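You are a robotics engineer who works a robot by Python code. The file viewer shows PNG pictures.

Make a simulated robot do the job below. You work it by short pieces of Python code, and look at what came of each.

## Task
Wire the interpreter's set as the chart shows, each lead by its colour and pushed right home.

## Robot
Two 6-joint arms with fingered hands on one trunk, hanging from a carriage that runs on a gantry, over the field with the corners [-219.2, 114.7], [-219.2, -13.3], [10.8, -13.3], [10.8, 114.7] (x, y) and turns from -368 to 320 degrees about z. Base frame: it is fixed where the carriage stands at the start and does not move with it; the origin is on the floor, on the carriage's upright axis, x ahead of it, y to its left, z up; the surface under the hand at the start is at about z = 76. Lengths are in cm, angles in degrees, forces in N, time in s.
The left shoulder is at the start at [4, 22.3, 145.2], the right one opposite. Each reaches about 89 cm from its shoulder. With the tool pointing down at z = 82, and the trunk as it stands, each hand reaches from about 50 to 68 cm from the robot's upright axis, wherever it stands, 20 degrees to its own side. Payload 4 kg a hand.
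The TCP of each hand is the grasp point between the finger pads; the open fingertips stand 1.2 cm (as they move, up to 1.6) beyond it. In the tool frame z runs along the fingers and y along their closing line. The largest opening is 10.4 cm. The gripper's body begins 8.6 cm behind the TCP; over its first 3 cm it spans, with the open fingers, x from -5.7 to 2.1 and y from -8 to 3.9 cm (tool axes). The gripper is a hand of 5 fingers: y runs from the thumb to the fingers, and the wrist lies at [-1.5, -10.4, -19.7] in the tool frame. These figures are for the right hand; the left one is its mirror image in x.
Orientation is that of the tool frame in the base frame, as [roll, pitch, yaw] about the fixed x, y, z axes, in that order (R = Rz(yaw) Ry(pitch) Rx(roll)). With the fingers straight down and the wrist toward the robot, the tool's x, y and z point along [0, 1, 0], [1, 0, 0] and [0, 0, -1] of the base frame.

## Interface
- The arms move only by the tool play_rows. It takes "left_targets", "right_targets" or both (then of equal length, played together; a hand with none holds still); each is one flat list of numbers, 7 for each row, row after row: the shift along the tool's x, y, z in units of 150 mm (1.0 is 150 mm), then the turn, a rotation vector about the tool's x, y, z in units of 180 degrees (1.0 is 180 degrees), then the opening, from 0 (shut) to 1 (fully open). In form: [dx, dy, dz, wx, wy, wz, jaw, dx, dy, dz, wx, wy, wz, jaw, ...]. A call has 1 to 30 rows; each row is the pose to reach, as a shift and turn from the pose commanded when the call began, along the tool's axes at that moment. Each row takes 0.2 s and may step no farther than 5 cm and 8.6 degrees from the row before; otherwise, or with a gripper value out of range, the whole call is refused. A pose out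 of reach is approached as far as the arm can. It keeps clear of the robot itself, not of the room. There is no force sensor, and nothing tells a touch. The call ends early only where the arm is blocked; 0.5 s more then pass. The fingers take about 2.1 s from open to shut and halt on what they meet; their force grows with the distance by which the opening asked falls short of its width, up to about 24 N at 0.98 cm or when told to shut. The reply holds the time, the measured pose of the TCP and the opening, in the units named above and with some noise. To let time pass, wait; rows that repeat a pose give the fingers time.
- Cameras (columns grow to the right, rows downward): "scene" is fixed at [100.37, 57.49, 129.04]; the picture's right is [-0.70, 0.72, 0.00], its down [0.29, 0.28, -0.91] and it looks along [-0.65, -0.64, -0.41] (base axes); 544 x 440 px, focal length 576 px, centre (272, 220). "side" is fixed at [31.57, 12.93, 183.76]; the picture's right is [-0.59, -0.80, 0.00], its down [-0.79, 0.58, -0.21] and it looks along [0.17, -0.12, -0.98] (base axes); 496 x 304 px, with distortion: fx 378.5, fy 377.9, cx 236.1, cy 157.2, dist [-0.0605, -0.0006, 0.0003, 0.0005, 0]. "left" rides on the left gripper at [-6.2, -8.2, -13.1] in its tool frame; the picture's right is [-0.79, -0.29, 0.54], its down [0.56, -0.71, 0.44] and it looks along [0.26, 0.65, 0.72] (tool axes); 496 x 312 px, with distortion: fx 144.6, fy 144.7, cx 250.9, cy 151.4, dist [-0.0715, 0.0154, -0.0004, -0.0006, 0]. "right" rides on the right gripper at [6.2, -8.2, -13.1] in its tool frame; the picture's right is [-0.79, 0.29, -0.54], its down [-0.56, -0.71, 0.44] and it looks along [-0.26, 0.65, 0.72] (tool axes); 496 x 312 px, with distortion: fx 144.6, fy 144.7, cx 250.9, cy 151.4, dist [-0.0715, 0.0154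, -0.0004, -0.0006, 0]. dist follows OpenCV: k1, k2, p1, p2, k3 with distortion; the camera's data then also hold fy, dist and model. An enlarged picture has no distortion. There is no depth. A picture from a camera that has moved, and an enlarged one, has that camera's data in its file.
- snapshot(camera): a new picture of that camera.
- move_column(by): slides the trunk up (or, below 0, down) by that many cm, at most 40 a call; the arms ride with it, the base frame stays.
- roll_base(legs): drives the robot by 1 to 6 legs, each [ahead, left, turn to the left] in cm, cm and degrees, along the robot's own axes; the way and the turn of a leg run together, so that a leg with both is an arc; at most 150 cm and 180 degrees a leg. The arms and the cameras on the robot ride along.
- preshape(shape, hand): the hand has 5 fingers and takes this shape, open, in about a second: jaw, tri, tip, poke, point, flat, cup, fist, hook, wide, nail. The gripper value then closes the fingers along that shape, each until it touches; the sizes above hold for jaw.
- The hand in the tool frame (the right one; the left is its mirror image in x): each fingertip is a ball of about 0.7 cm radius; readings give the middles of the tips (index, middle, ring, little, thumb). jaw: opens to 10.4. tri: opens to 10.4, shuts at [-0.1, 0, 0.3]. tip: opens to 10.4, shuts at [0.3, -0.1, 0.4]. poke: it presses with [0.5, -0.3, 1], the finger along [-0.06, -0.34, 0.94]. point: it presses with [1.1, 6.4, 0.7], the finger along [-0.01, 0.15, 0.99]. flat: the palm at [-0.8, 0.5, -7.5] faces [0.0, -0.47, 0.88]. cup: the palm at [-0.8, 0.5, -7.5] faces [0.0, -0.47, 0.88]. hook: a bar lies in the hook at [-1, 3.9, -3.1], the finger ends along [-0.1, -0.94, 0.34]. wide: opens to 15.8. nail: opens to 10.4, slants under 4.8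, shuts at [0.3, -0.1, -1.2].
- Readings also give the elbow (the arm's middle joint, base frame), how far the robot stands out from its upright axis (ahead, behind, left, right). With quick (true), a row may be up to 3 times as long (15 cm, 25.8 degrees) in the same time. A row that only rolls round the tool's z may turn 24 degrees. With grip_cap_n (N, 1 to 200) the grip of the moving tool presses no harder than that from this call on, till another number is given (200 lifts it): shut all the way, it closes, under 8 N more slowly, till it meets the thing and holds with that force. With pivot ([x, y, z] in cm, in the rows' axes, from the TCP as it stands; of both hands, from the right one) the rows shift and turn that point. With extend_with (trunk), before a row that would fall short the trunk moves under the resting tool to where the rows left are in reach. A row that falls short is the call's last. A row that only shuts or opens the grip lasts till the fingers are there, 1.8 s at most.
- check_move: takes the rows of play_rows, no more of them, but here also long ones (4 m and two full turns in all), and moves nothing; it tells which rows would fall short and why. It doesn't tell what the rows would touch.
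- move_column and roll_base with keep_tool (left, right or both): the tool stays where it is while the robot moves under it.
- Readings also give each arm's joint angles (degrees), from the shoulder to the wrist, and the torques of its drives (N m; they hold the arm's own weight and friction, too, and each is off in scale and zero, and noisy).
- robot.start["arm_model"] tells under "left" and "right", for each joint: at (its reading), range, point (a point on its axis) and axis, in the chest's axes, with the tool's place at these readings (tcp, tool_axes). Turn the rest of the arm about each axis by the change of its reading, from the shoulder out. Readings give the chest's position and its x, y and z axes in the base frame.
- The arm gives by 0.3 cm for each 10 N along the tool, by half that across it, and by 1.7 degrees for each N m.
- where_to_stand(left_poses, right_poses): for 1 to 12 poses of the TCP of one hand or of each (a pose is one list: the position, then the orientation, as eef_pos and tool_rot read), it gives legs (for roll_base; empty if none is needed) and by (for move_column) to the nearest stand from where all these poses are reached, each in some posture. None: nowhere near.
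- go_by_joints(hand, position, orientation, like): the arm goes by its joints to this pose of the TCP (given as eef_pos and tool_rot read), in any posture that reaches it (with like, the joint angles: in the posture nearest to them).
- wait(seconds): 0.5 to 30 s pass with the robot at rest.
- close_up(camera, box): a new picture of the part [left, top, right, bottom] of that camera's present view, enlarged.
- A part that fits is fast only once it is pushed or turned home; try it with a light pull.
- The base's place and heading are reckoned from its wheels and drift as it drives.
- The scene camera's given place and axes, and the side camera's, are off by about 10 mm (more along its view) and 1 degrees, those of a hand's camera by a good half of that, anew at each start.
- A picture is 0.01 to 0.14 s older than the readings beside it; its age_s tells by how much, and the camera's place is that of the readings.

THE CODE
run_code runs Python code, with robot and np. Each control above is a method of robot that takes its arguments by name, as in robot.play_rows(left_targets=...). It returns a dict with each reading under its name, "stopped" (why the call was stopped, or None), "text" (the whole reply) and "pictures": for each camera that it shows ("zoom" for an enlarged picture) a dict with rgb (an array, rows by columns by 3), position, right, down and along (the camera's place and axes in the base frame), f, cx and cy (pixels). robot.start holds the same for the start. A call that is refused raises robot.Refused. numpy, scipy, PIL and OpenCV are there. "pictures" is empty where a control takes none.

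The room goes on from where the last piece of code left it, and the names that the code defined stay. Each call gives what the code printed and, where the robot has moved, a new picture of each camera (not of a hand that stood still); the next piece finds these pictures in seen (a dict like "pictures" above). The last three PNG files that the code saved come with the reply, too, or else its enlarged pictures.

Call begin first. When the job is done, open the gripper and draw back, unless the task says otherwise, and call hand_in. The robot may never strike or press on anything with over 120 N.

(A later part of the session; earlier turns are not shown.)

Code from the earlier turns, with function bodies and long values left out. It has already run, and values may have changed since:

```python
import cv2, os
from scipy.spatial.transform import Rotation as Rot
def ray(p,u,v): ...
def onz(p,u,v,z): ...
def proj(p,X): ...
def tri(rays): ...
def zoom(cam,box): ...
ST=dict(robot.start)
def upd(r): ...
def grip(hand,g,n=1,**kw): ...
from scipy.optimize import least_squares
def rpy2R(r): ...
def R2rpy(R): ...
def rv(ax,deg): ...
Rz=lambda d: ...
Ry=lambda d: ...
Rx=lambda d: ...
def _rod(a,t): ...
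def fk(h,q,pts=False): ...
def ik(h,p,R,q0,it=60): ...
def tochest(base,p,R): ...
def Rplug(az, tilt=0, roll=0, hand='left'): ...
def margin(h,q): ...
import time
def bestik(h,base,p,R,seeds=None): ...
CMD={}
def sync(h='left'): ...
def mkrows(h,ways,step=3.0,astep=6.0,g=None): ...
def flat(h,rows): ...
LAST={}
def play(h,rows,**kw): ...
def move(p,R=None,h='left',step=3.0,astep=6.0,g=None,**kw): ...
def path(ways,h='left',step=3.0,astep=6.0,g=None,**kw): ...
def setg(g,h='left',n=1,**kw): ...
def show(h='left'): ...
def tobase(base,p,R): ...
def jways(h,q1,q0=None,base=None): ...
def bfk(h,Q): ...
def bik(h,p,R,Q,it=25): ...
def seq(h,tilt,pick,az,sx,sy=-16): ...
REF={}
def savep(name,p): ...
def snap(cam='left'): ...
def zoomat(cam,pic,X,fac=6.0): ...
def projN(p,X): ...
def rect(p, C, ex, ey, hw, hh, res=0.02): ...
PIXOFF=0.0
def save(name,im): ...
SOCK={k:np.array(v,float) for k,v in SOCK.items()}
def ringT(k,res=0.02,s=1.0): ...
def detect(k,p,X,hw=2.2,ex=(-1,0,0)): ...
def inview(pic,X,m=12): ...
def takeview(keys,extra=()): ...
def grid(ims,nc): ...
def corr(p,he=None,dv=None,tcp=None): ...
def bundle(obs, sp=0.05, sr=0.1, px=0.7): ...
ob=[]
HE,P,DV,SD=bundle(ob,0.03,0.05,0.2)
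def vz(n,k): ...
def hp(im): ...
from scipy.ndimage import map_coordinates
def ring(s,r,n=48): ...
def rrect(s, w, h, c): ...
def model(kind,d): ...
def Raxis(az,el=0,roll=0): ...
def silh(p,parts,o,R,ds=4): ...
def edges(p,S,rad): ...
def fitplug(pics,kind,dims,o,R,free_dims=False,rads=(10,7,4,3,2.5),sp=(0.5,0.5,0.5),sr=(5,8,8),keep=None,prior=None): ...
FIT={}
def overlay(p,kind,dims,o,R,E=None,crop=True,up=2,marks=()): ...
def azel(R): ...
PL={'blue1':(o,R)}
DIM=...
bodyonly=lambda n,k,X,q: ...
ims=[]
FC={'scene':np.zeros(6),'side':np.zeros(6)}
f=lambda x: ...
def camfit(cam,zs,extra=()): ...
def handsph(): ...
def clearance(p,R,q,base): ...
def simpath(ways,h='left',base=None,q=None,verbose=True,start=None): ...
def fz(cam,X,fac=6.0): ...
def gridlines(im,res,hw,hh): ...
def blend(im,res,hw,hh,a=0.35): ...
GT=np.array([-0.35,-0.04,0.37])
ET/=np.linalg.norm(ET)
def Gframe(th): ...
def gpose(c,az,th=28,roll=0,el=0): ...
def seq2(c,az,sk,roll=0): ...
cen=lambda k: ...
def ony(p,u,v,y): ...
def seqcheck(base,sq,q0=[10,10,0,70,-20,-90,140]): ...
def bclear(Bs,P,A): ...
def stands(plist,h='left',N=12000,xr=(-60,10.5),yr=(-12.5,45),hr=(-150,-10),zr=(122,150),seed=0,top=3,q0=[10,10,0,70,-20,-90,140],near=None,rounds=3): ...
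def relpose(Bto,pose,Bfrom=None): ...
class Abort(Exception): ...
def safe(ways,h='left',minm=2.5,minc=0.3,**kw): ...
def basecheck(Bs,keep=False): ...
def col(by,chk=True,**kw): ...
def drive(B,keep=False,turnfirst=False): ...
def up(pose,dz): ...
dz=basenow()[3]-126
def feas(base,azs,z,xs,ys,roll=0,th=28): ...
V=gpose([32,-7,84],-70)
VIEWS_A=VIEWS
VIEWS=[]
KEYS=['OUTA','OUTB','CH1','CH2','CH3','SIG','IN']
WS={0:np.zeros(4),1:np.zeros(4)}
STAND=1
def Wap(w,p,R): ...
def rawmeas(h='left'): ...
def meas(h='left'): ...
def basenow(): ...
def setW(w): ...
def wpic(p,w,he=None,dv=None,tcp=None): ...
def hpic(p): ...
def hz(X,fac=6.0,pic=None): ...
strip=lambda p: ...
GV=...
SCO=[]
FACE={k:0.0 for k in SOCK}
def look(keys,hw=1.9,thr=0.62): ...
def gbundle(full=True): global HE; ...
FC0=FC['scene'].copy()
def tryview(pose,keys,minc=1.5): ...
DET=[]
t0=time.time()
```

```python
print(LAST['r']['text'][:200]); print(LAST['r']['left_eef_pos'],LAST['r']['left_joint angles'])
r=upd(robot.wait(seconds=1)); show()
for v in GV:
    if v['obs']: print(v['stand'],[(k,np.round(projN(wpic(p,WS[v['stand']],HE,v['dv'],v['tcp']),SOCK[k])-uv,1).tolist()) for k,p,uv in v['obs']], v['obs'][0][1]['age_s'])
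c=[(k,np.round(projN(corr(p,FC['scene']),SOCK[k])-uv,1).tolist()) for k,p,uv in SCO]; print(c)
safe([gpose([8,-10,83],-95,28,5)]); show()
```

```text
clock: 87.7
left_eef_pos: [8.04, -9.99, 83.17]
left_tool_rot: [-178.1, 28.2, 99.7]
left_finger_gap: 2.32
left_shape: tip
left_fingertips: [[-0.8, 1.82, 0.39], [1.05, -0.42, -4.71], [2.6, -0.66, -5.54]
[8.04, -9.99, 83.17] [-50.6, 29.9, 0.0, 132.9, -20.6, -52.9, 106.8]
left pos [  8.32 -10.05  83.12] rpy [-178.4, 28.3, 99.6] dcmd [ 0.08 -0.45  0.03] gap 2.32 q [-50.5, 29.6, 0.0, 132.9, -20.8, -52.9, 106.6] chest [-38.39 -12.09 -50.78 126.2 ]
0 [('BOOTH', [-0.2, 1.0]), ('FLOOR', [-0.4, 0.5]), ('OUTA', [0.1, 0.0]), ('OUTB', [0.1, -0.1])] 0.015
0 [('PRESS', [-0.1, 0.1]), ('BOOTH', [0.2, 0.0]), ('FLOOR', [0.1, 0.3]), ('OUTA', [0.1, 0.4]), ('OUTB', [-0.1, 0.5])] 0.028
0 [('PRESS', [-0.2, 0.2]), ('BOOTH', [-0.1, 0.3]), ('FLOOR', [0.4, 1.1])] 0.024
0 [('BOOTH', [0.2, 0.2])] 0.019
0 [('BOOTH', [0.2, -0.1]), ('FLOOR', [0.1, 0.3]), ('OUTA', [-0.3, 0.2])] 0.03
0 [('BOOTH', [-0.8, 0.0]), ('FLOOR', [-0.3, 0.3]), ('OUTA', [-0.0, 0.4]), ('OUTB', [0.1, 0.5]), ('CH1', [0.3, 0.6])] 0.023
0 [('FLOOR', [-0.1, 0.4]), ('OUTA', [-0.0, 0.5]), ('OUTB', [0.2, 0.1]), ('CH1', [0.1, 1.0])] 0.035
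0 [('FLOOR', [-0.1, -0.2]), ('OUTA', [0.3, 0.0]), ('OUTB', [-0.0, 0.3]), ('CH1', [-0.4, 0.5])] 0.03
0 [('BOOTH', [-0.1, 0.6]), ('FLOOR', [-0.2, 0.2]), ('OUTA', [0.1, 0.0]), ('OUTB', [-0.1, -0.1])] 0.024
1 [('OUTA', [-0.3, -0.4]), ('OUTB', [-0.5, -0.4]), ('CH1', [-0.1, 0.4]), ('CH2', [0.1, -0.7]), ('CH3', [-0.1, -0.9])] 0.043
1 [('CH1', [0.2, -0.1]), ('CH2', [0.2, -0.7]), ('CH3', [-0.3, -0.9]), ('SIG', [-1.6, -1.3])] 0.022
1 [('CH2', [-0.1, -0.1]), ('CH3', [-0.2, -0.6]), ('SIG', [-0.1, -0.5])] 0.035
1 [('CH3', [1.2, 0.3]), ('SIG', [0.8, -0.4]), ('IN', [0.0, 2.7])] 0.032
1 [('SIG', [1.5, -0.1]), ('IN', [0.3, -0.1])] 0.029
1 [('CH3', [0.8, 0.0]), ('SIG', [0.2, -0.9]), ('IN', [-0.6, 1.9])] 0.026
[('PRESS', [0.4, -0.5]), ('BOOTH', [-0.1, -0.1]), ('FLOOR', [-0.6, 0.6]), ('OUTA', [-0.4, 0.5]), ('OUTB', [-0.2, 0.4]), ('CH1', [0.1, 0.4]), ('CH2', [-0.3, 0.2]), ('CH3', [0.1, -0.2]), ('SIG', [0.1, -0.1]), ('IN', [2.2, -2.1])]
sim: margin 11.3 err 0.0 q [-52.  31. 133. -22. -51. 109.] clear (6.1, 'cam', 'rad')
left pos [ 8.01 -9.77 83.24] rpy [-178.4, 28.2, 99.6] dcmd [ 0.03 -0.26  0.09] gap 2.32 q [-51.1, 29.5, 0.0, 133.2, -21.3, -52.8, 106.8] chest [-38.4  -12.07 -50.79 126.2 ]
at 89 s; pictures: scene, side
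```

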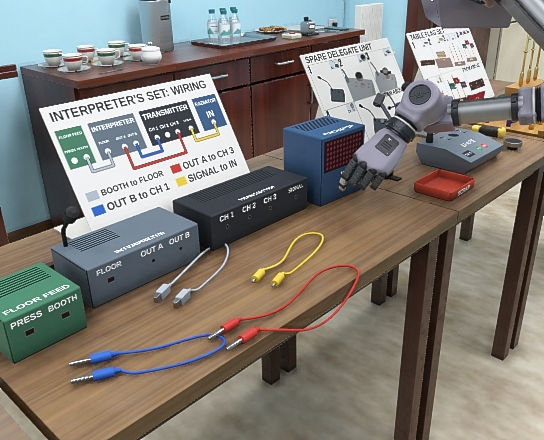

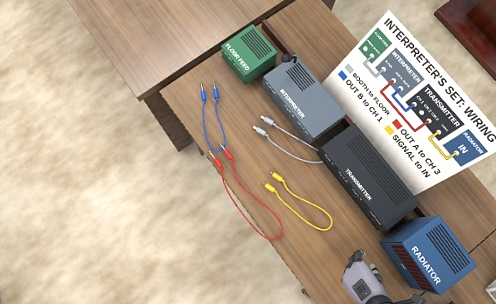

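```python
import inspect
_ls=least_squares
def least_squares(f,x0,**kw):
    if kw.get('max_nfev')==12: kw={'x_scale':'jac','max_nfev':15}
    return _ls(f,x0,**kw)
gbundle()
for v in GV:
    if v['obs']: print(v['stand'],v['dv'],[(k,np.round(projN(wpic(p,WS[v['stand']],HE,v['dv'],v['tcp']),SOCK[k])-uv,1).tolist()) for k,p,uv in v['obs']])
```

```text
he [ 0.19 -0.25 -0.17  0.62  0.33  0.71] sd [0.06 0.06 0.06 0.07 0.08 0.09] 
scene [ 0.06 -0.23  0.05 -1.36 -0.06  1.41] W [ 0.24 -0.   -0.04  0.06] rms 0.09840164972536576 max 0.27029204922175154 scene res 0.360034817359292
   BOOTH [ 70.56 -15.25  80.23] [0.05 0.06 0.08]
   CH1 [ 34.41 -19.13  80.35] [0.06 0.06 0.07]
   CH2 [ 28.44 -19.11  80.3 ] [0.06 0.06 0.07]
   CH3 [ 22.47 -19.1   80.24] [0.07 0.06 0.07]
   FLOOR [ 60.36 -19.1   80.2 ] [0.04 0.07 0.07]
   IN [  0.73 -16.88  80.04] [0.08 0.08 0.09]
   OUTA [ 51.88 -19.09  80.19] [0.04 0.06 0.07]
   OUTB [ 45.89 -19.09  80.17] [0.05 0.06 0.07]
   PRESS [ 76.16 -15.11  80.26] [0.06 0.07 0.08]
   SIG [ 14.53 -19.09  80.12] [0.08 0.07 0.07]
0 [ 0.03  0.02 -0.05  0.04  0.07  0.07] [('BOOTH', [0.1, 0.3]), ('FLOOR', [-0.1, 0.1]), ('OUTA', [0.0, -0.2]), ('OUTB', [-0.0, -0.0])]
0 [ 0.   -0.01  0.   -0.   -0.02 -0.  ] [('PRESS', [-0.1, 0.0]), ('BOOTH', [0.1, -0.1]), ('FLOOR', [0.0, 0.0]), ('OUTA', [0.1, 0.0]), ('OUTB', [-0.0, -0.0])]
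0 [-0.02 -0.01  0.02 -0.02 -0.   -0.03] [('PRESS', [0.0, -0.0]), ('BOOTH', [-0.0, -0.1]), ('FLOOR', [0.0, 0.1])]
0 [-0.02 -0.02 -0.01 -0.    0.01 -0.02] [('BOOTH', [0.0, 0.0])]
0 [ 0.02  0.02 -0.01  0.02 -0.04 -0.02] [('BOOTH', [0.0, -0.0]), ('FLOOR', [0.1, -0.0]), ('OUTA', [-0.1, 0.0])]
0 [-0.01  0.03  0.06 -0.02 -0.01  0.07] [('BOOTH', [-0.2, -0.2]), ('FLOOR', [0.0, 0.0]), ('OUTA', [-0.1, 0.1]), ('OUTB', [0.0, 0.1]), ('CH1', [0.1, -0.1])]
0 [-0.01 -0.   -0.01  0.    0.04  0.01] [('FLOOR', [0.0, 0.1]), ('OUTA', [-0.2, 0.1]), ('OUTB', [0.2, -0.2]), ('CH1', [-0.0, 0.0])]
0 [-0.    0.03 -0.02  0.02 -0.06 -0.06] [('FLOOR', [-0.0, -0.2]), ('OUTA', [0.1, -0.0]), ('OUTB', [0.0, 0.2]), ('CH1', [-0.1, 0.0])]
0 [-0.   -0.08  0.03 -0.06  0.07  0.05] [('BOOTH', [0.1, 0.2]), ('FLOOR', [-0.1, -0.1]), ('OUTA', [0.1, -0.1]), ('OUTB', [0.0, -0.1])]
1 [ 0.03  0.02  0.    0.   -0.02  0.01] [('OUTA', [0.1, -0.0]), ('OUTB', [-0.1, -0.0]), ('CH1', [0.0, 0.0]), ('CH2', [0.0, -0.0]), ('CH3', [-0.0, 0.0])]
1 [ 0.02  0.09 -0.07  0.04 -0.04 -0.07] [('CH1', [0.0, 0.0]), ('CH2', [0.1, -0.0]), ('CH3', [-0.0, 0.0]), ('SIG', [-0.2, 0.0])]
1 [-0.09  0.01  0.   -0.    0.01  0.02] [('CH2', [-0.1, 0.1]), ('CH3', [-0.2, -0.2]), ('SIG', [0.2, 0.2])]
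1 [ 0.03 -0.06  0.03 -0.02  0.   -0.01] [('CH3', [0.1, 0.1]), ('SIG', [-0.0, -0.2]), ('IN', [0.0, -0.0])]
1 [ 0.   -0.05  0.03 -0.02 -0.02 -0.01] [('SIG', [0.0, -0.1]), ('IN', [0.0, 0.0])]
1 [ 0.01  0.   -0.02  0.01  0.02 -0.04] [('CH3', [0.1, 0.2]), ('SIG', [-0.0, -0.2]), ('IN', [-0.1, 0.0])]
at 89 s; pictures: none, as the robot has not moved
```

```python
def goto(pose,tol=0.06,n=2,**kw):
    # closed loop on the measured pose (free air only)
    safe([pose],**kw)
    for i in range(n):
        p,R=meas(); dp=pose[0]-p; dR=pose[1]@R.T
        if np.linalg.norm(dp)<tol and np.degrees(Rot.from_matrix(dR).magnitude())<0.35: break
        if np.linalg.norm(dp)>1.0: raise Abort('far off')
        if not move(CMD['left'][0]+dp,dR@CMD['left'][1]): raise Abort('short')
    sync('left')
def seeplug(k,extra=(),**kw):
    X=PL[k][0]-0.5*PL[k][1][:,0]; pics=[hz(X,5.0)]+[fz(c,X) for c in extra]
    o,R,d=fitplug(pics,*DIM[k[:-1]],*PL[k],**kw); print(k,o,azel(R),'moved',o-PL[k][0]); PL[k]=(o,R)
    return [overlay(p,*DIM[k[:-1]],o,R,E) for p,E in zip(pics,FIT['E'])]
c=cen('yel1')
safe([gpose([20,-10,84],-60),gpose([30,-8,84],-20),gpose([35,-6,82.5],5)])
goto(gpose([c[0]-2.5,c[1]-0.8,81],19)); show(); print(ST['left_fingertips'])
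ims=seeplug('yel1',['scene'],keep=bodyonly,sp=(.3,.3,.15),sr=(1,1,3)); save('a',grid(ims,2))
```

```text
sim: margin 5.5 err 0.0 q [  17.   26.   75.  -12. -109.  155.] clear (0.2, 'wrist2', 'rad')
Traceback (most recent call last):
  File "code38", line 16, in <module>
    safe([gpose([20,-10,84],-60),gpose([30,-8,84],-20),gpose([35,-6,82.5],5)])
    ~~~~^^^^^^^^^^^^^^^^^^^^^^^^^^^^^^^^^^^^^^^^^^^^^^^^^^^^^^^^^^^^^^^^^^^^^^
  File "code31", line 5, in safe
    if me>0.3 or mm<minm or LAST['cl'][0]<minc: raise Abort('not moved')
                                                ^^^^^^^^^^^^^^^^^^^^^^^^
Abort: not moved
at 89 s; pictures: none, as the robot has not moved
```

```python
for w in ([gpose([14,-8,84],-75),gpose([24,-5,84],-50),gpose([32,-4,84],-15),gpose([36,-5,82.5],10),gpose([c[0]-2.5,c[1]-0.8,81],19)],):
    q=None;a=None
    for b in w: mm,me,q=simpath([b],q=q,start=a); a=b
safe(w[:-1])
goto(w[-1]); show(); print(ST['left_fingertips'])
ims=seeplug('yel1',['scene'],keep=bodyonly,sp=(.3,.3,.15),sr=(1,1,3)); save('a',grid(ims,2))
```

```text
sim: margin 11.2 err 0.0 q [-47.  43. 132. -12. -70. 129.] clear (6.2, 'cam', 'rad')
sim: margin 13.2 err 0.0 q [-31.  47. 121.  -0. -85. 142.] clear (6.8, 'cam', 'rad')
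sim: margin 9.5 err 0.0 q [  -1.   34.   98.   -5. -106.  146.] clear (2.7, 'wrist2', 'rad')
sim: margin 5.2 err 0.0 q [  20.   27.   70.  -11. -110.  158.] clear (4.3, 'fore', 'rad')
sim: margin 5.9 err 0.0 q [  30.   24.   54.  -13. -108.  165.] clear (2.7, 'fore', 'rad')
sim: margin 5.2 err 0.0 q [  20.   27.   70.  -11. -110.  158.] clear (2.7, 'wrist2', 'rad')
sim: margin 6.0 err 0.0 q [  30.   24.   54.  -13. -108.  165.] clear (2.7, 'fore', 'rad')
left pos [36.46 -6.86 81.09] rpy [-173.1, 27.1, -144.9] dcmd [0. 0. 0.] gap 2.32 q [29.4, 24.1, 0.0, 54.3, -12.8, -107.7, 165.2] chest [-38.41 -12.09 -50.72 126.23]
[[-0.8, 1.82, 0.39], [1.05, -0.42, -4.71], [2.6, -0.66, -5.54], [4.22, -1.03, -6.19], [0.0, -2.07, 0.43]]
yel1 [40.81 -5.5  76.68] (18.8, 0.2) moved [-0.01 -0.01 -0.08]
at 95 s; pictures: scene, left, side, a.png
```

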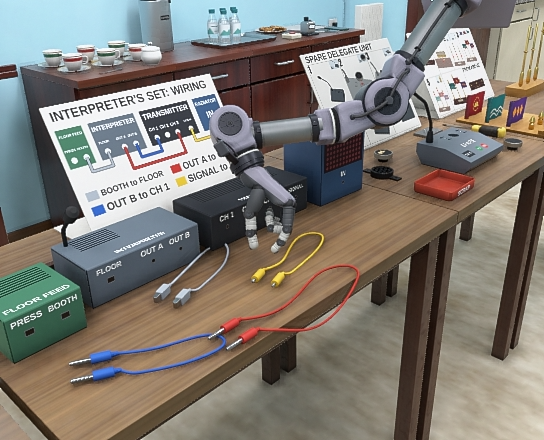

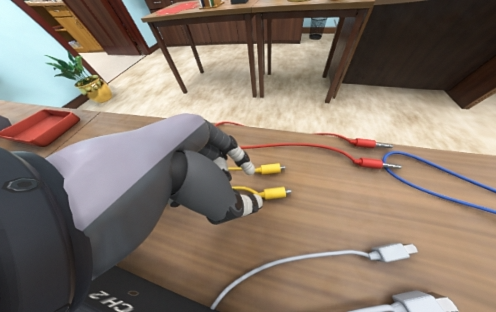

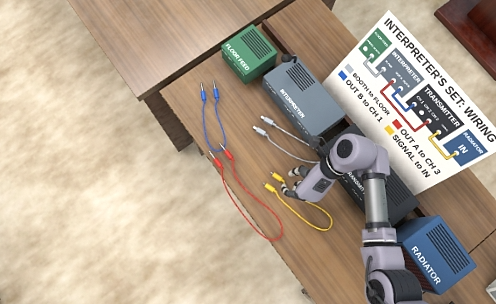

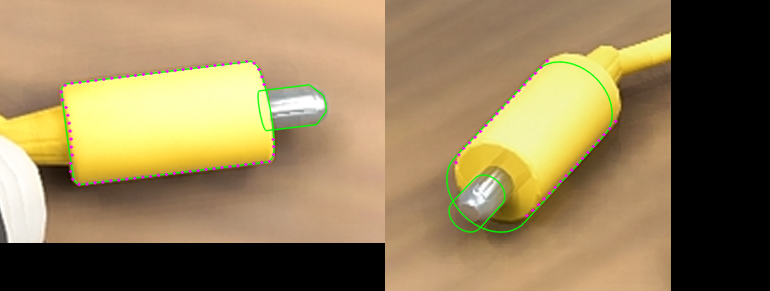

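```python
ims=seeplug('yel1',[],keep=bodyonly,sp=(.3,.3,.3),sr=(1,0.5,3))
setg(0.26,n=2)
c=cen('yel1'); az=azel(PL['yel1'][1])[0]
goto(gpose(c+[0,0,2.0],az)); show(); print(ST['left_fingertips'])
front=lambda n,k,X,q:k==0 and X[0]>-1.0
ims+=seeplug('yel1',[],keep=bodyonly,sp=(.3,.3,.2),sr=(1,0.5,3)); save('a',grid(ims,2))
savep('b',fz('scene',c+[0,0,1]))
```

```text
yel1 [40.81 -5.5  76.69] (18.8, 0.3) moved [ 0.   -0.    0.01]
sim: margin 6.4 err 0.01 q [ 36.  24.  39. -15. -98. 166.] clear (2.9, 'hand', 'table')
left pos [38.79 -6.22 78.91] rpy [-172.9, 27.2, -144.8] dcmd [0. 0. 0.] gap 2.49 q [36.0, 24.2, 0.0, 38.7, -14.5, -97.9, 165.5] chest [-38.39 -12.1  -50.72 126.23]
[[-0.7, 1.95, 0.41], [1.05, -0.42, -4.71], [2.6, -0.66, -5.54], [4.22, -1.03, -6.19], [0.0, -2.07, 0.43]]
yel1 [40.9  -5.35 76.7 ] (18.6, 0.3) moved [0.09 0.15 0.01]
at 98 s; pictures: scene, left, side, a.png, b.png
```

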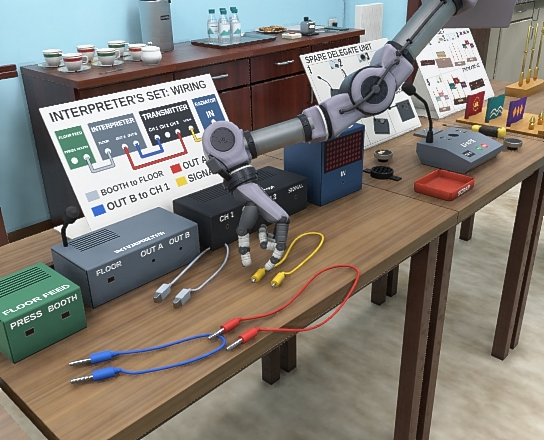

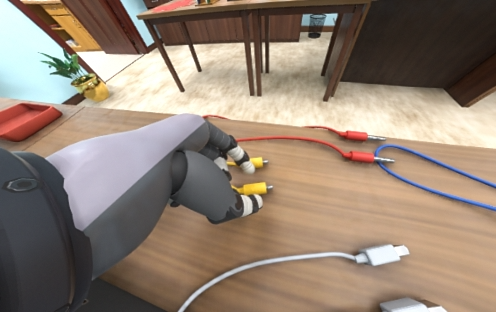

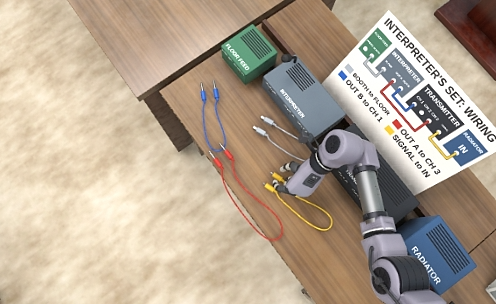

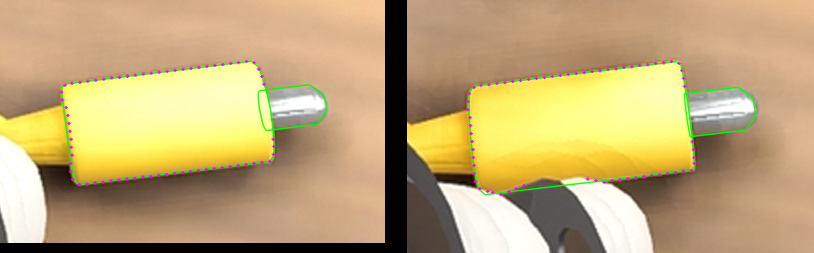

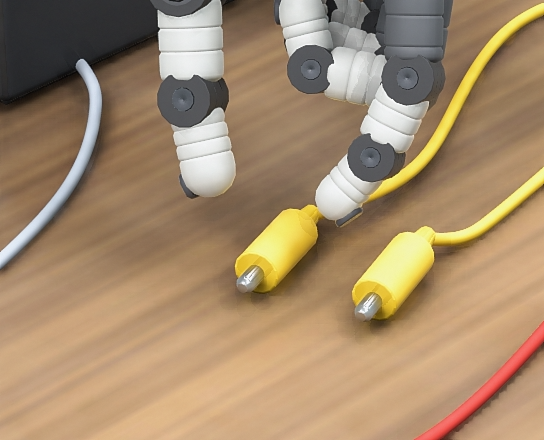

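```python
c=cen('yel1'); az=azel(PL['yel1'][1])[0]
def tipsW():
    p,R=meas(); T=np.array(ST['left_fingertips']); return p+T[[0,4]]@R.T
goto(gpose(c+[0,0,0.7],az)); print(tipsW())
safe([gpose(c+[0,0,0.1],az)],step=0.3); show(); print(ST['left_fingertips'],tipsW(),c, ST['left_joint torques'])
a=fz('scene',c+[0,0,1]); b=hz(c,5)
savep('a',a); savep('b',b)
```

```text
sim: margin 5.7 err 0.0 q [ 37.  24.  34. -15. -94. 166.] clear (1.6, 'hand', 'table')
[[38.63 -4.17 77.46]
 [40.22 -7.92 77.56]]
sim: margin 5.2 err 0.0 q [ 38.  23.  32. -16. -93. 167.] clear (1.0, 'hand', 'table')
left pos [38.93 -5.94 76.96] rpy [-173.7, 27.1, -145.6] dcmd [-0.01  0.12  0.01] gap 2.73 q [38.0, 23.5, 0.0, 31.6, -15.9, -93.0, 166.4] chest [-38.39 -12.09 -50.72 126.23]
[[-0.76, 1.87, 0.3], [1.05, -0.42, -4.71], [2.6, -0.66, -5.54], [4.22, -1.03, -6.19], [-0.08, -2.06, 0.41]] [[38.65 -3.92 76.86]
 [40.25 -7.58 76.84]] [39.38 -5.86 76.69] [14.95, 8.53, -0.39, 3.91, -1.06, 0.16, -0.21]
at 101 s; pictures: scene, left, side, a.png, b.png
```

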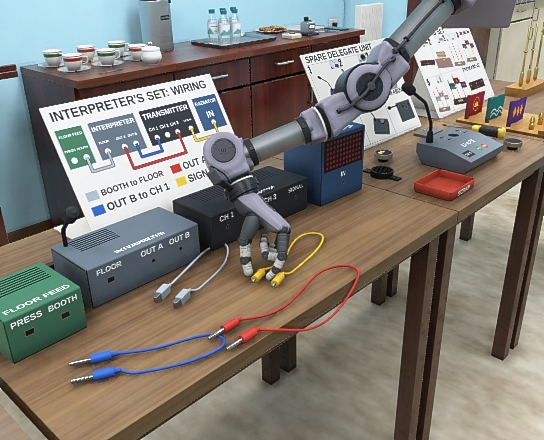

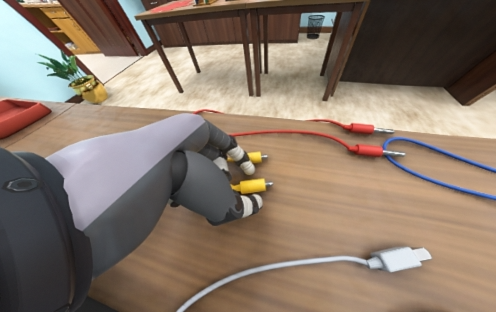

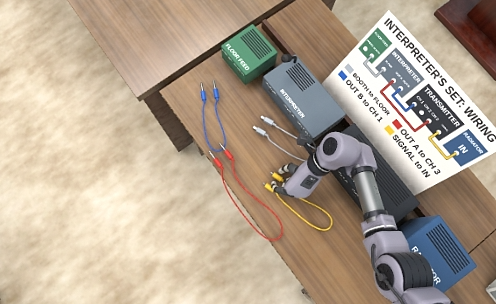

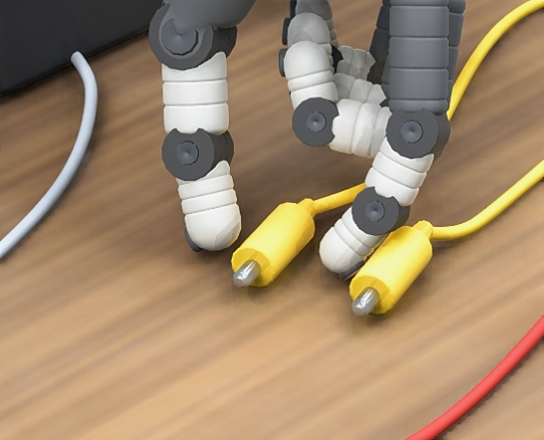

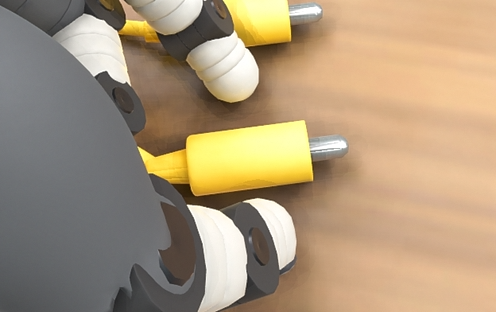

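```python
setg(0.0,n=1,grip_cap_n=5); show(); print(ST['left_fingertips'])
setg(0.0,n=3); show(); print(ST['left_fingertips'],tipsW())
savep('a',fz('scene',c+[0,0,1])); savep('b',hz(c,5))
```

```text
left pos [39.03 -6.13 77.1 ] rpy [-173.4, 27.1, -145.5] dcmd [ 0.09 -0.06  0.15] gap 0.53 q [37.9, 23.6, 0.0, 31.8, -15.8, -92.9, 166.4] chest [-38.37 -12.09 -50.72 126.23]
[[-0.57, 0.9, 0.53], [1.0, -0.28, -5.34], [2.61, -0.73, -6.13], [4.18, -1.04, -6.54], [0.07, -1.47, 0.33]]
left pos [39.03 -6.12 77.08] rpy [-173.4, 27.1, -145.5] dcmd [ 0.09 -0.05  0.13] gap 0.61 q [37.9, 23.6, 0.0, 31.8, -15.8, -92.9, 166.4] chest [-38.37 -12.09 -50.72 126.23]
[[-0.57, 0.9, 0.53], [1.06, -0.18, -5.72], [2.68, -0.52, -6.39], [4.24, -0.87, -6.88], [0.07, -1.47, 0.33]] [[39.22 -4.98 76.78]
 [39.89 -7.35 76.91]]
at 103 s; pictures: scene, left, side, a.png, b.png
```

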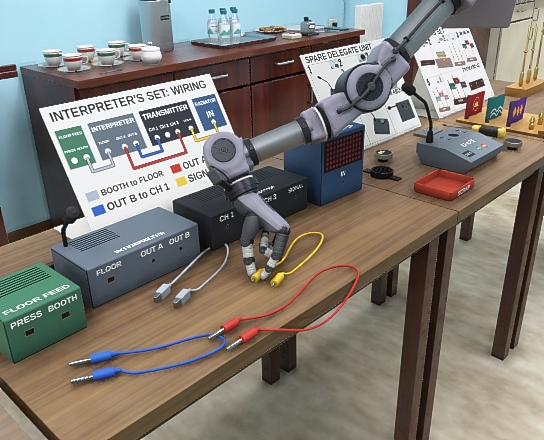

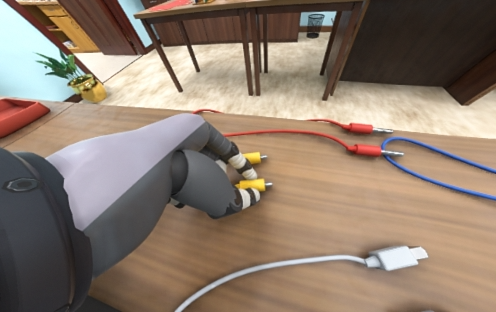

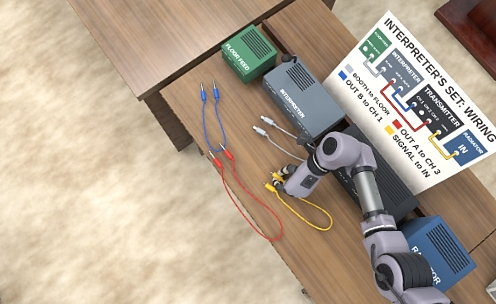

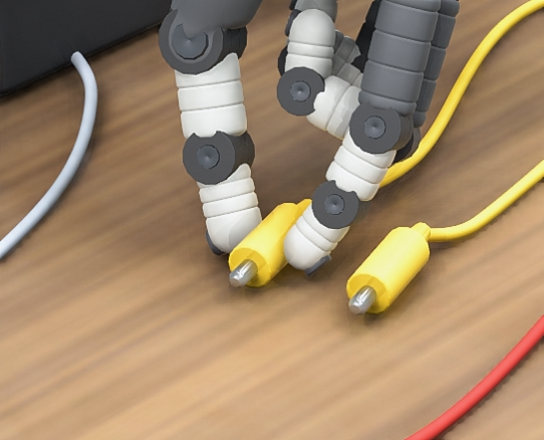

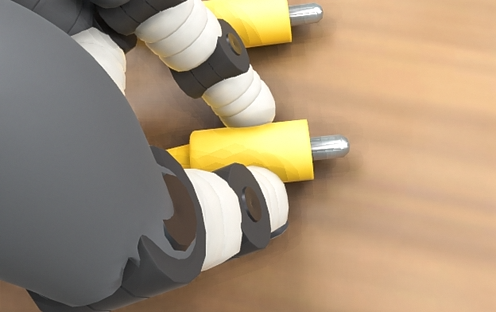

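```python
p0,R0=meas(); o,R=PL['yel1']; IH=(R0.T@(o-p0),R0.T@R)
def heldpose(): p,R=meas(); return p+R@IH[0],R@IH[1]
def seeheld(kind,extra=(),keep=bodyonly,sp=(.3,.2,.2),sr=(1,6,5),**kw):
    global IH
    o,R=heldpose(); X=o+0.2*DIM[kind][1][2]*R[:,0]; pics=[hz(X,5.0)]+[fz(c,X) for c in extra]; o,R=heldpose()
    o2,R2,d=fitplug(pics,*DIM[kind],o,R,keep=keep,sp=sp,sr=sr,**kw); p,Rt=meas(); IH=(Rt.T@(o2-p),Rt.T@R2)
    print('held',o2,azel(R2),'change',R.T@(o2-o),'in tool',IH[0],IH[1][:,0].round(3),'sd',FIT['sd'][:6])
    LAST['pics']=pics
    return [overlay(p,*DIM[kind],o2,R2,E) for p,E in zip(pics,FIT['E'])]
safe([up(CMD['left'],3.0)],step=0.6); show(); print(ST['left_fingertips'])
ims=seeheld('yel',['scene'])
setg(0.0,n=4,grip_cap_n=14); show(); print(ST['left_fingertips'])
ims+=seeheld('yel',['scene']); save('a',grid(ims,4)); savep('b',LAST['pics'][1])
```

```text
sim: margin 7.5 err 0.01 q [  35.   25.   42.  -14. -100.  165.] clear (3.9, 'fore', 'rad')
left pos [38.98 -5.9  79.94] rpy [-173.5, 27.2, -145.5] dcmd [ 0.04  0.17 -0.01] gap 0.5 q [35.2, 24.9, 0.0, 41.4, -14.3, -99.8, 164.1] chest [-38.41 -12.09 -50.72 126.23]
[[-0.57, 0.9, 0.53], [0.98, -0.28, -5.39], [2.75, -0.51, -6.24], [4.2, -0.9, -6.75], [0.13, -1.43, 0.29]]
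held [40.78 -5.37 79.64] (11.3, -3.1) change [-0.13 -0.21  0.08] in tool [-1.45 -0.46  1.15] [-0.79 -0.34  0.51] sd [0.01 0.02 0.02 0.   0.76 0.57]
left pos [38.97 -5.92 79.9 ] rpy [-173.6, 27.1, -145.6] dcmd [ 0.03  0.15 -0.05] gap 0.38 q [35.3, 24.8, 0.0, 41.2, -14.3, -99.7, 164.1] chest [-38.41 -12.09 -50.72 126.23]
[[-0.57, 0.9, 0.53], [1.02, -0.26, -5.66], [2.67, -0.42, -6.51], [4.33, -0.69, -6.99], [0.01, -1.34, 0.32]]
held [40.8  -5.44 79.5 ] (7.8, -5.7) change [ 0.02 -0.05 -0.1 ] in tool [-1.4  -0.5   1.23] [-0.75 -0.39  0.54] sd [0.01 0.02 0.02 0.   0.79 0.56]
at 105 s; pictures: scene, left, side, a.png, b.png
```

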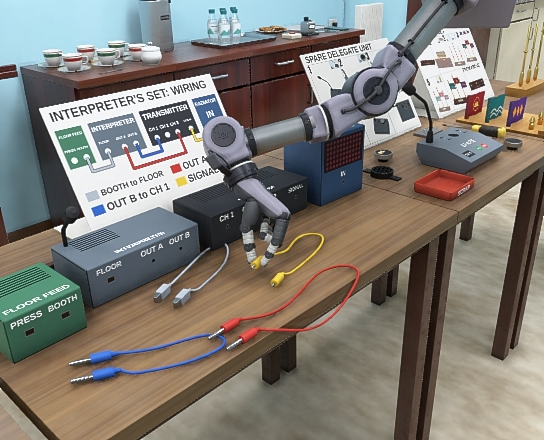

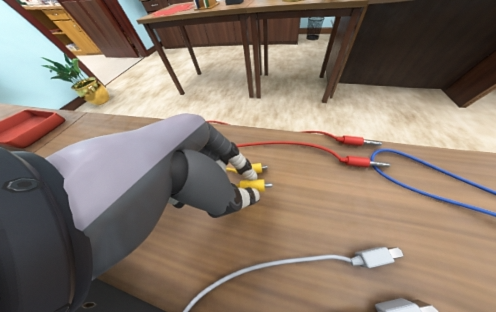

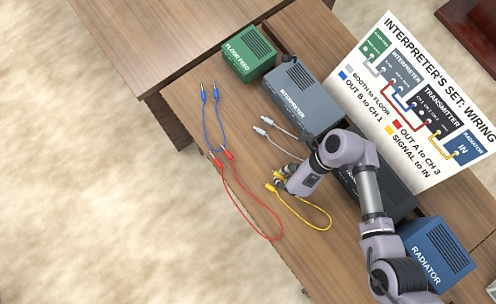

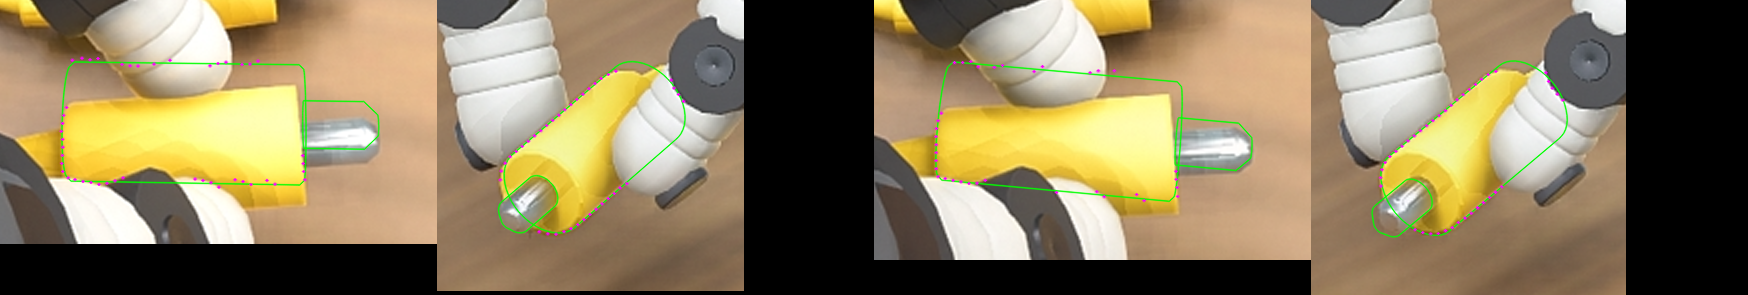

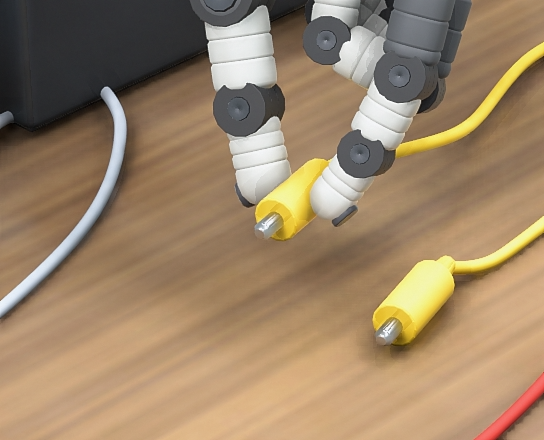

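```python
def colmask(rgb,kind):
    lab=cv2.cvtColor(rgb,cv2.COLOR_RGB2LAB).astype(np.float32); a=lab[...,1]-128; b=lab[...,2]-128
    if kind=='yel': m=b-0.9*np.maximum(a,0)-0.0
    elif kind=='red': m=a
    elif kind=='blue': m=-b
    return cv2.GaussianBlur(m,(0,0),0.7),np.hypot(a,b),lab[...,0]
THR={'yel':40,'red':33,'blue':32}
_edges=edges
CUR={'kind':None,'skipfinger':True}
def edges(p,S,rad):
    kind=CUR['kind']
    if kind not in THR: return _edges(p,S,min(rad,10))
    out=_edges(p,[s for s in S if s[0]==1],rad) if rad<=3 else []
    m,ch,L=colmask(p['rgb'],kind); H,W=m.shape; ts=np.arange(-rad-4,rad+4.01,0.5)
    for k,i,j,t,q,nn in S:
        if k!=0 or not(4<q[0]<W-4 and 4<q[1]<H-4): continue
        xy=q+ts[:,None]*nn-PIXOFF; g=lambda A:map_coordinates(A,[xy[:,1],xy[:,0]],order=1,mode='nearest'); pr=g(m)
        c=np.where((pr[:-1]>THR[kind])&(pr[1:]<=THR[kind]))[0]; c=c[(c>=7)&(c<len(ts)-8)]
        if not len(c): continue
        c=c[np.argmin(abs(ts[c]))]; hi,lo=pr[c-6],pr[c+7]
        if hi-lo<12: continue
        if CUR['skipfinger'] and g(ch)[c+7]<(16 if kind=='yel' else 9) and (g(L)[c+7]>140 or CUR.get('dark',True)): continue
        mid=(hi+lo)/2; seg=pr[c-6:c+8]; cc=np.where((seg[:-1]>mid)&(seg[1:]<=mid))[0]
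        if not len(cc): continue
        cc=cc[0]; tt=ts[c-6+cc]+0.5*(seg[cc]-mid)/(seg[cc]-seg[cc+1])
        out.append((k,i,j,t,q+tt*nn,nn,1.0))
    return out
def fitplug(pics,kind,dims,o,R,free_dims=False,rads=(30,16,8,4,3,2.5),sp=(0.5,0.5,0.5),sr=(5,8,8),keep=None,prior=None,offs=None):
    o0,R0=np.array(o,float),R.copy(); d0=np.array(dims,float); nd=len(d0); x=np.zeros(6+nd+2*len(pics))
    sd0=np.r_[sp,sr,np.full(nd,0.3 if free_dims else 1e-4),np.repeat(offs or [1e-3]*len(pics),2)]
    if kind=='round': sd0[3]=1e-3
    un=lambda x:(o0+R0@x[:3],R0@Rot.from_rotvec(np.radians(x[3:6])).as_matrix(),d0+x[6:6+nd])
    def sh(x): return [dict(p,cx=p['cx']+x[6+nd+2*n],cy=p['cy']+x[7+nd+2*n]) for n,p in enumerate(pics)]
    for rad in rads:
        oo,RR,dd=un(x); parts=model(kind,dd); E=[]
        for n,p in enumerate(sh(x)):
            S=silh(p,parts,oo,RR)[0]
            if keep is not None: S=[s for s in S if keep(n,s[0],parts[s[0]][s[1]]*(1-s[3])+parts[s[0]][s[2]]*s[3],s[4])]
            E.append(edges(p,S,rad))
        off=np.r_[0,len(parts[0])]
        EA=[(np.array([off[e[0]]+e[1] for e in Ei],int),np.array([off[e[0]]+e[2] for e in Ei],int),np.array([e[3] for e in Ei]),np.array([e[4] for e in Ei]),np.array([e[5] for e in Ei]),np.array([e[6] for e in Ei])) for Ei in E]
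        X0=np.vstack(parts)
        def res(x):
            oo,RR,dd=un(x); X=oo+(np.vstack(model(kind,dd)) if free_dims else X0)@RR.T; r=[]
            for p,(I,J,T,Q,N,Wt) in zip(sh(x),EA):
                if len(I)==0: continue
                u=projN(p,X); e=(((u[I]*(1-T[:,None])+u[J]*T[:,None])-Q)*N).sum(1); c=max(0.8,rad/4)
                r.append(Wt*np.sign(e)*np.sqrt(np.log1p((e/c)**2))*0.9)
            return np.r_[np.concatenate(r),x/sd0,prior(oo,RR) if prior else []]
        s=_ls(res,x,x_scale=np.minimum(sd0,1)); x=s.x
    oo,RR,dd=un(x); FIT['E']=E; FIT['sd']=np.sqrt(np.diag(np.linalg.inv(s.jac.T@s.jac))); FIT['pics']=sh(x); FIT['offs']=x[6+nd:]
    return oo,RR,dd
def seeheld(kind,extra=(),keep=None,sp=(.3,.3,.3),sr=(3,6,5),offs=8.0,reuse=False,**kw):
    global IH
    CUR['kind']=kind; o,R=heldpose(); X=o+0.2*DIM[kind][1][2]*R[:,0]
    pics=LAST['pics'] if reuse else [hz(X,5.0)]+[fz(c,X) for c in extra]; o,R=heldpose()
    o2,R2,d=fitplug(pics,*DIM[kind],o,R,keep=keep,sp=sp,sr=sr,offs=[1e-3]+[offs]*(len(pics)-1),**kw); p,Rt=meas(); IH=(Rt.T@(o2-p),Rt.T@R2)
    print('held',o2,azel(R2),'change',R.T@(o2-o),'in tool',IH[0],IH[1][:,0].round(3),'sd',FIT['sd'][:6],'offs',FIT['offs'][2:])
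    LAST['pics']=pics
    return [overlay(p,*DIM[kind],o2,R2,E) for p,E in zip(FIT['pics'],FIT['E'])]
def seeplug(k,extra=(),offs=8.0,**kw):
    CUR['kind']=k[:-1]; X=PL[k][0]-0.5*PL[k][1][:,0]; pics=[hz(X,5.0)]+[fz(c,X) for c in extra]
    o,R,d=fitplug(pics,*DIM[k[:-1]],*PL[k],offs=[1e-3]+[offs]*len(extra),**kw); print(k,o,azel(R),'moved',o-PL[k][0]); PL[k]=(o,R)
    return [overlay(p,*DIM[k[:-1]],o,R,E) for p,E in zip(FIT['pics'],FIT['E'])]
IH=(GT+Gframe(28)[:,0]*1.6,Gframe(28))
ims=seeheld('yel',reuse=True); ims+=seeheld('yel',reuse=True); save('a',grid(ims,4))
```

```text
held [40.8  -5.53 79.36] (14.6, 0.9) change [-0.23 -0.27 -0.37] in tool [-1.29 -0.57  1.34] [-0.84 -0.29  0.45] sd [0.01 0.02 0.06 0.   0.34 0.22] offs [ 3.53 -4.41]
held [40.8  -5.53 79.36] (14.6, 0.9) change [-0. -0.  0.] in tool [-1.29 -0.57  1.34] [-0.84 -0.29  0.45] sd [0.01 0.02 0.06 0.   0.34 0.22] offs [ 3.57 -4.35]
at 105 s; pictures: a.png
```

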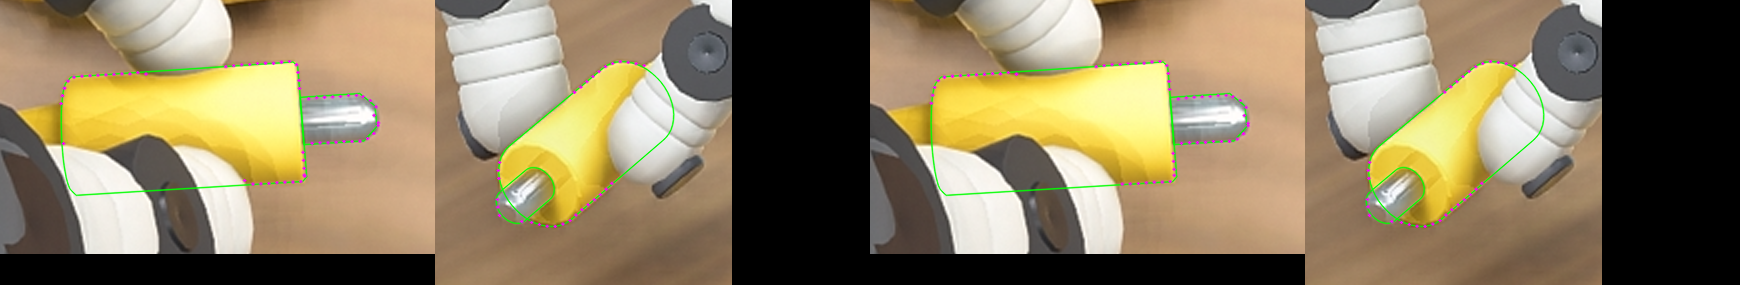

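```python
def toolfor(o,az,el=0,roll=0):
    # tool pose that puts the held plug's shoulder at o, pointing az/el; roll counts from the grip line lying level
    a=IH[1][:,0]; e=ET-a*(ET@a); e/=np.linalg.norm(e); F=np.c_[a,e,np.cross(a,e)]
    R=Raxis(az,el,roll)@F.T; return np.array(o,float)-R@IH[0],R
w=[toolfor([38,-5,82],5),toolfor([33,-5,83],-15),toolfor([25,-6.5,83],-50),toolfor([18,-9,83],-70)]
safe(w,step=2.0,astep=5); show(); print(ST['left_fingertips'])
ims=seeheld('yel',['scene']); save('a',grid(ims,4))
```

```text
sim: margin 5.6 err 0.0 q [-38.  40. 128.  -8. -77. 128.] clear (1.6, 'wrist2', 'rad')
left pos [17.4  -7.12 83.51] rpy [-173.4, 25.5, 129.9] dcmd [-0.05  0.11 -0.05] gap 0.4 q [-38.0, 41.0, 0.0, 128.2, -7.8, -77.5, 128.6] chest [-38.42 -12.1  -50.72 126.23]
[[-0.57, 0.9, 0.53], [1.04, -0.27, -5.93], [2.71, -0.58, -6.6], [4.33, -0.69, -6.99], [0.01, -1.34, 0.32]]
held [18.01 -8.86 82.99] (-69.4, -0.5) change [-0.01  0.07  0.06] in tool [-1.33 -0.51  1.28] [-0.85 -0.28  0.45] sd [0.01 0.03 0.06 0.   0.3  0.24] offs [ 0.3  -1.22]
at 109 s; pictures: scene, left, side, a.png
```

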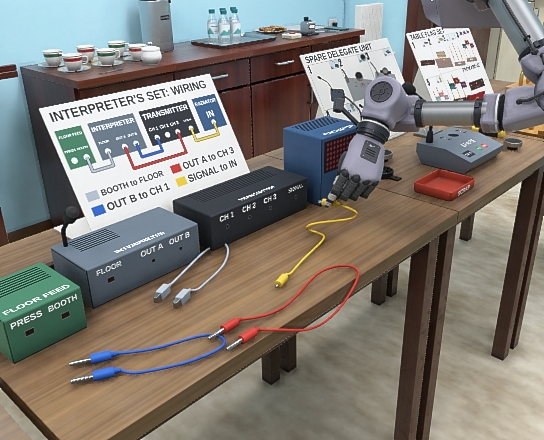

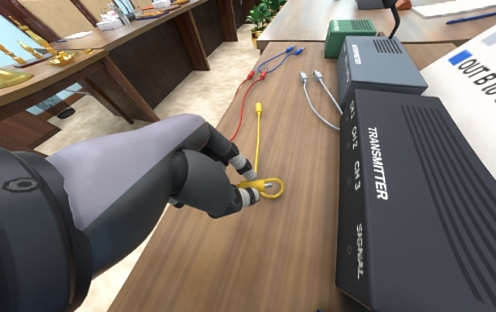

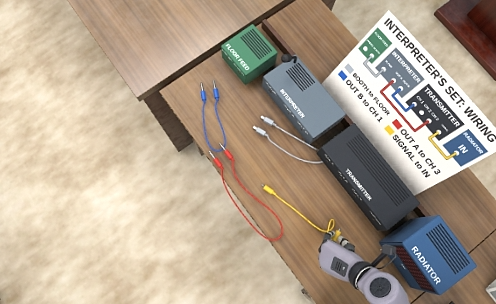

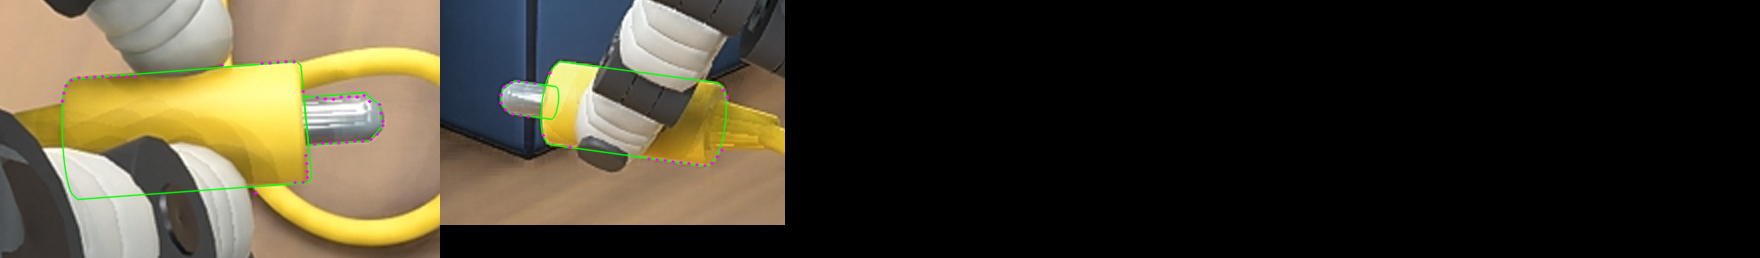

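```python
FACE['IN']=-2.7
def sockframe(k): return Raxis(-90+FACE[k])
def relmeas(kind,k,cams=('scene',),hw=1.5,**kw):
    global IH
    CUR['kind']=kind; o,R=heldpose(); tip=o+DIM[kind][1][-4 if kind=='grey' else 2]*0*R[:,0]
    l=DIM[kind][1][3 if kind=='grey' else 2]; X=o+0.2*l*R[:,0]; pic=snap(); o,R=heldpose()
    pics=[hz(X,5.0,pic)]+[fz(c,(X+SOCK[k])/2 if np.linalg.norm(X-SOCK[k])<7 else X) for c in cams]; ps=hz(SOCK[k],6.0,pic)
    kw.setdefault('sp',(.3,.3,.3)); kw.setdefault('sr',(3,6,5))
    o2,R2,d=fitplug(pics,*DIM[kind],o,R,offs=[1e-3]+[8.0]*len(cams),**kw); p,Rt=meas(); IH=(Rt.T@(o2-p),Rt.T@R2)
    ex=Rz(FACE[k])@[-1,0,0]; F=sockframe(k); ims=[]; C=[]
    for n,q in enumerate([ps]+FIT['pics'][1:]):
        dd=q['position']-SOCK[k]
        if -dd@F[:,0]/np.linalg.norm(dd)<0.06: print('socket hidden in view',n); continue
        s,uv,im,scl=detect(k,q,SOCK[k],hw,ex); ims.append(im)
        if s>0.55: C.append((q,uv))
        print('det',n,round(s,2),end='; ')
    S=_ls(lambda X:np.r_[np.ravel([projN(q,X)-uv for q,uv in C])/0.5,(X-SOCK[k])/0.25],SOCK[k]).x
    if len(C)==2: print('res',[np.round(projN(q,S)-uv,1) for q,uv in C])
    t=F.T@(o2+l*R2[:,0]-S); an=np.degrees(Rot.from_matrix(F.T@R2).as_rotvec()) if kind=='grey' else np.degrees(np.arcsin(np.array([(F.T@R2[:,0])[1],(F.T@R2[:,0])[2]])))
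    print('socket',S,'vs map',S-SOCK[k],'| tip (depth,left,up)',t,'angles',an,'| slip',R.T@(o2-o),'offs',FIT['offs'][2:])
    LAST['pics']=pics; LAST['S']=S; LAST['tip']=t
    return [overlay(q,*DIM[kind],o2,R2,E,marks=[S]) for q,E in zip(FIT['pics'],FIT['E'])]+ims
def pre(k,kind,gap,S=None,roll=0):
    l=DIM[kind][1][3 if kind=='grey' else 2]; F=sockframe(k); S=SOCK[k] if S is None else S
    return toolfor(S-F[:,0]*(gap+l),-90+FACE[k],0,roll)
safe([toolfor([10,-10,82],-85,0,3),pre('IN','yel',4.5,roll=4)],step=2.0,astep=5)
goto(pre('IN','yel',3.0,roll=4)); show()
ims=relmeas('yel','IN'); save('a',grid(ims,2))
```

```text
sim: margin 11.3 err 0.0 q [-51.   0. 133. -30. -47.  88.] clear (3.7, 'cam', 'rad')
sim: margin 11.4 err 0.0 q [-49.  -4. 133. -29. -48.  83.] clear (2.3, 'wrist2', 'mic2')
left pos [  1.24 -11.13  80.58] rpy [-177.4, 27.3, 104.7] dcmd [0. 0. 0.] gap 0.43 q [-48.7, -3.3, 0.0, 133.1, -28.6, -48.6, 83.0] chest [-38.39 -12.07 -50.72 126.23]
det 0 0.79; det 1 0.87; res [array([-0.,  0.]), array([-0.1, -0. ])]
socket [  0.69 -16.93  80.1 ] vs map [-0.04 -0.05  0.06] | tip (depth,left,up) [-3.04  0.17  0.15] angles [-0.33  0.24] | slip [ 0.06 -0.09  0.17] offs [0.13 2.01]
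at 114 s; pictures: scene, left, side, a.png
```

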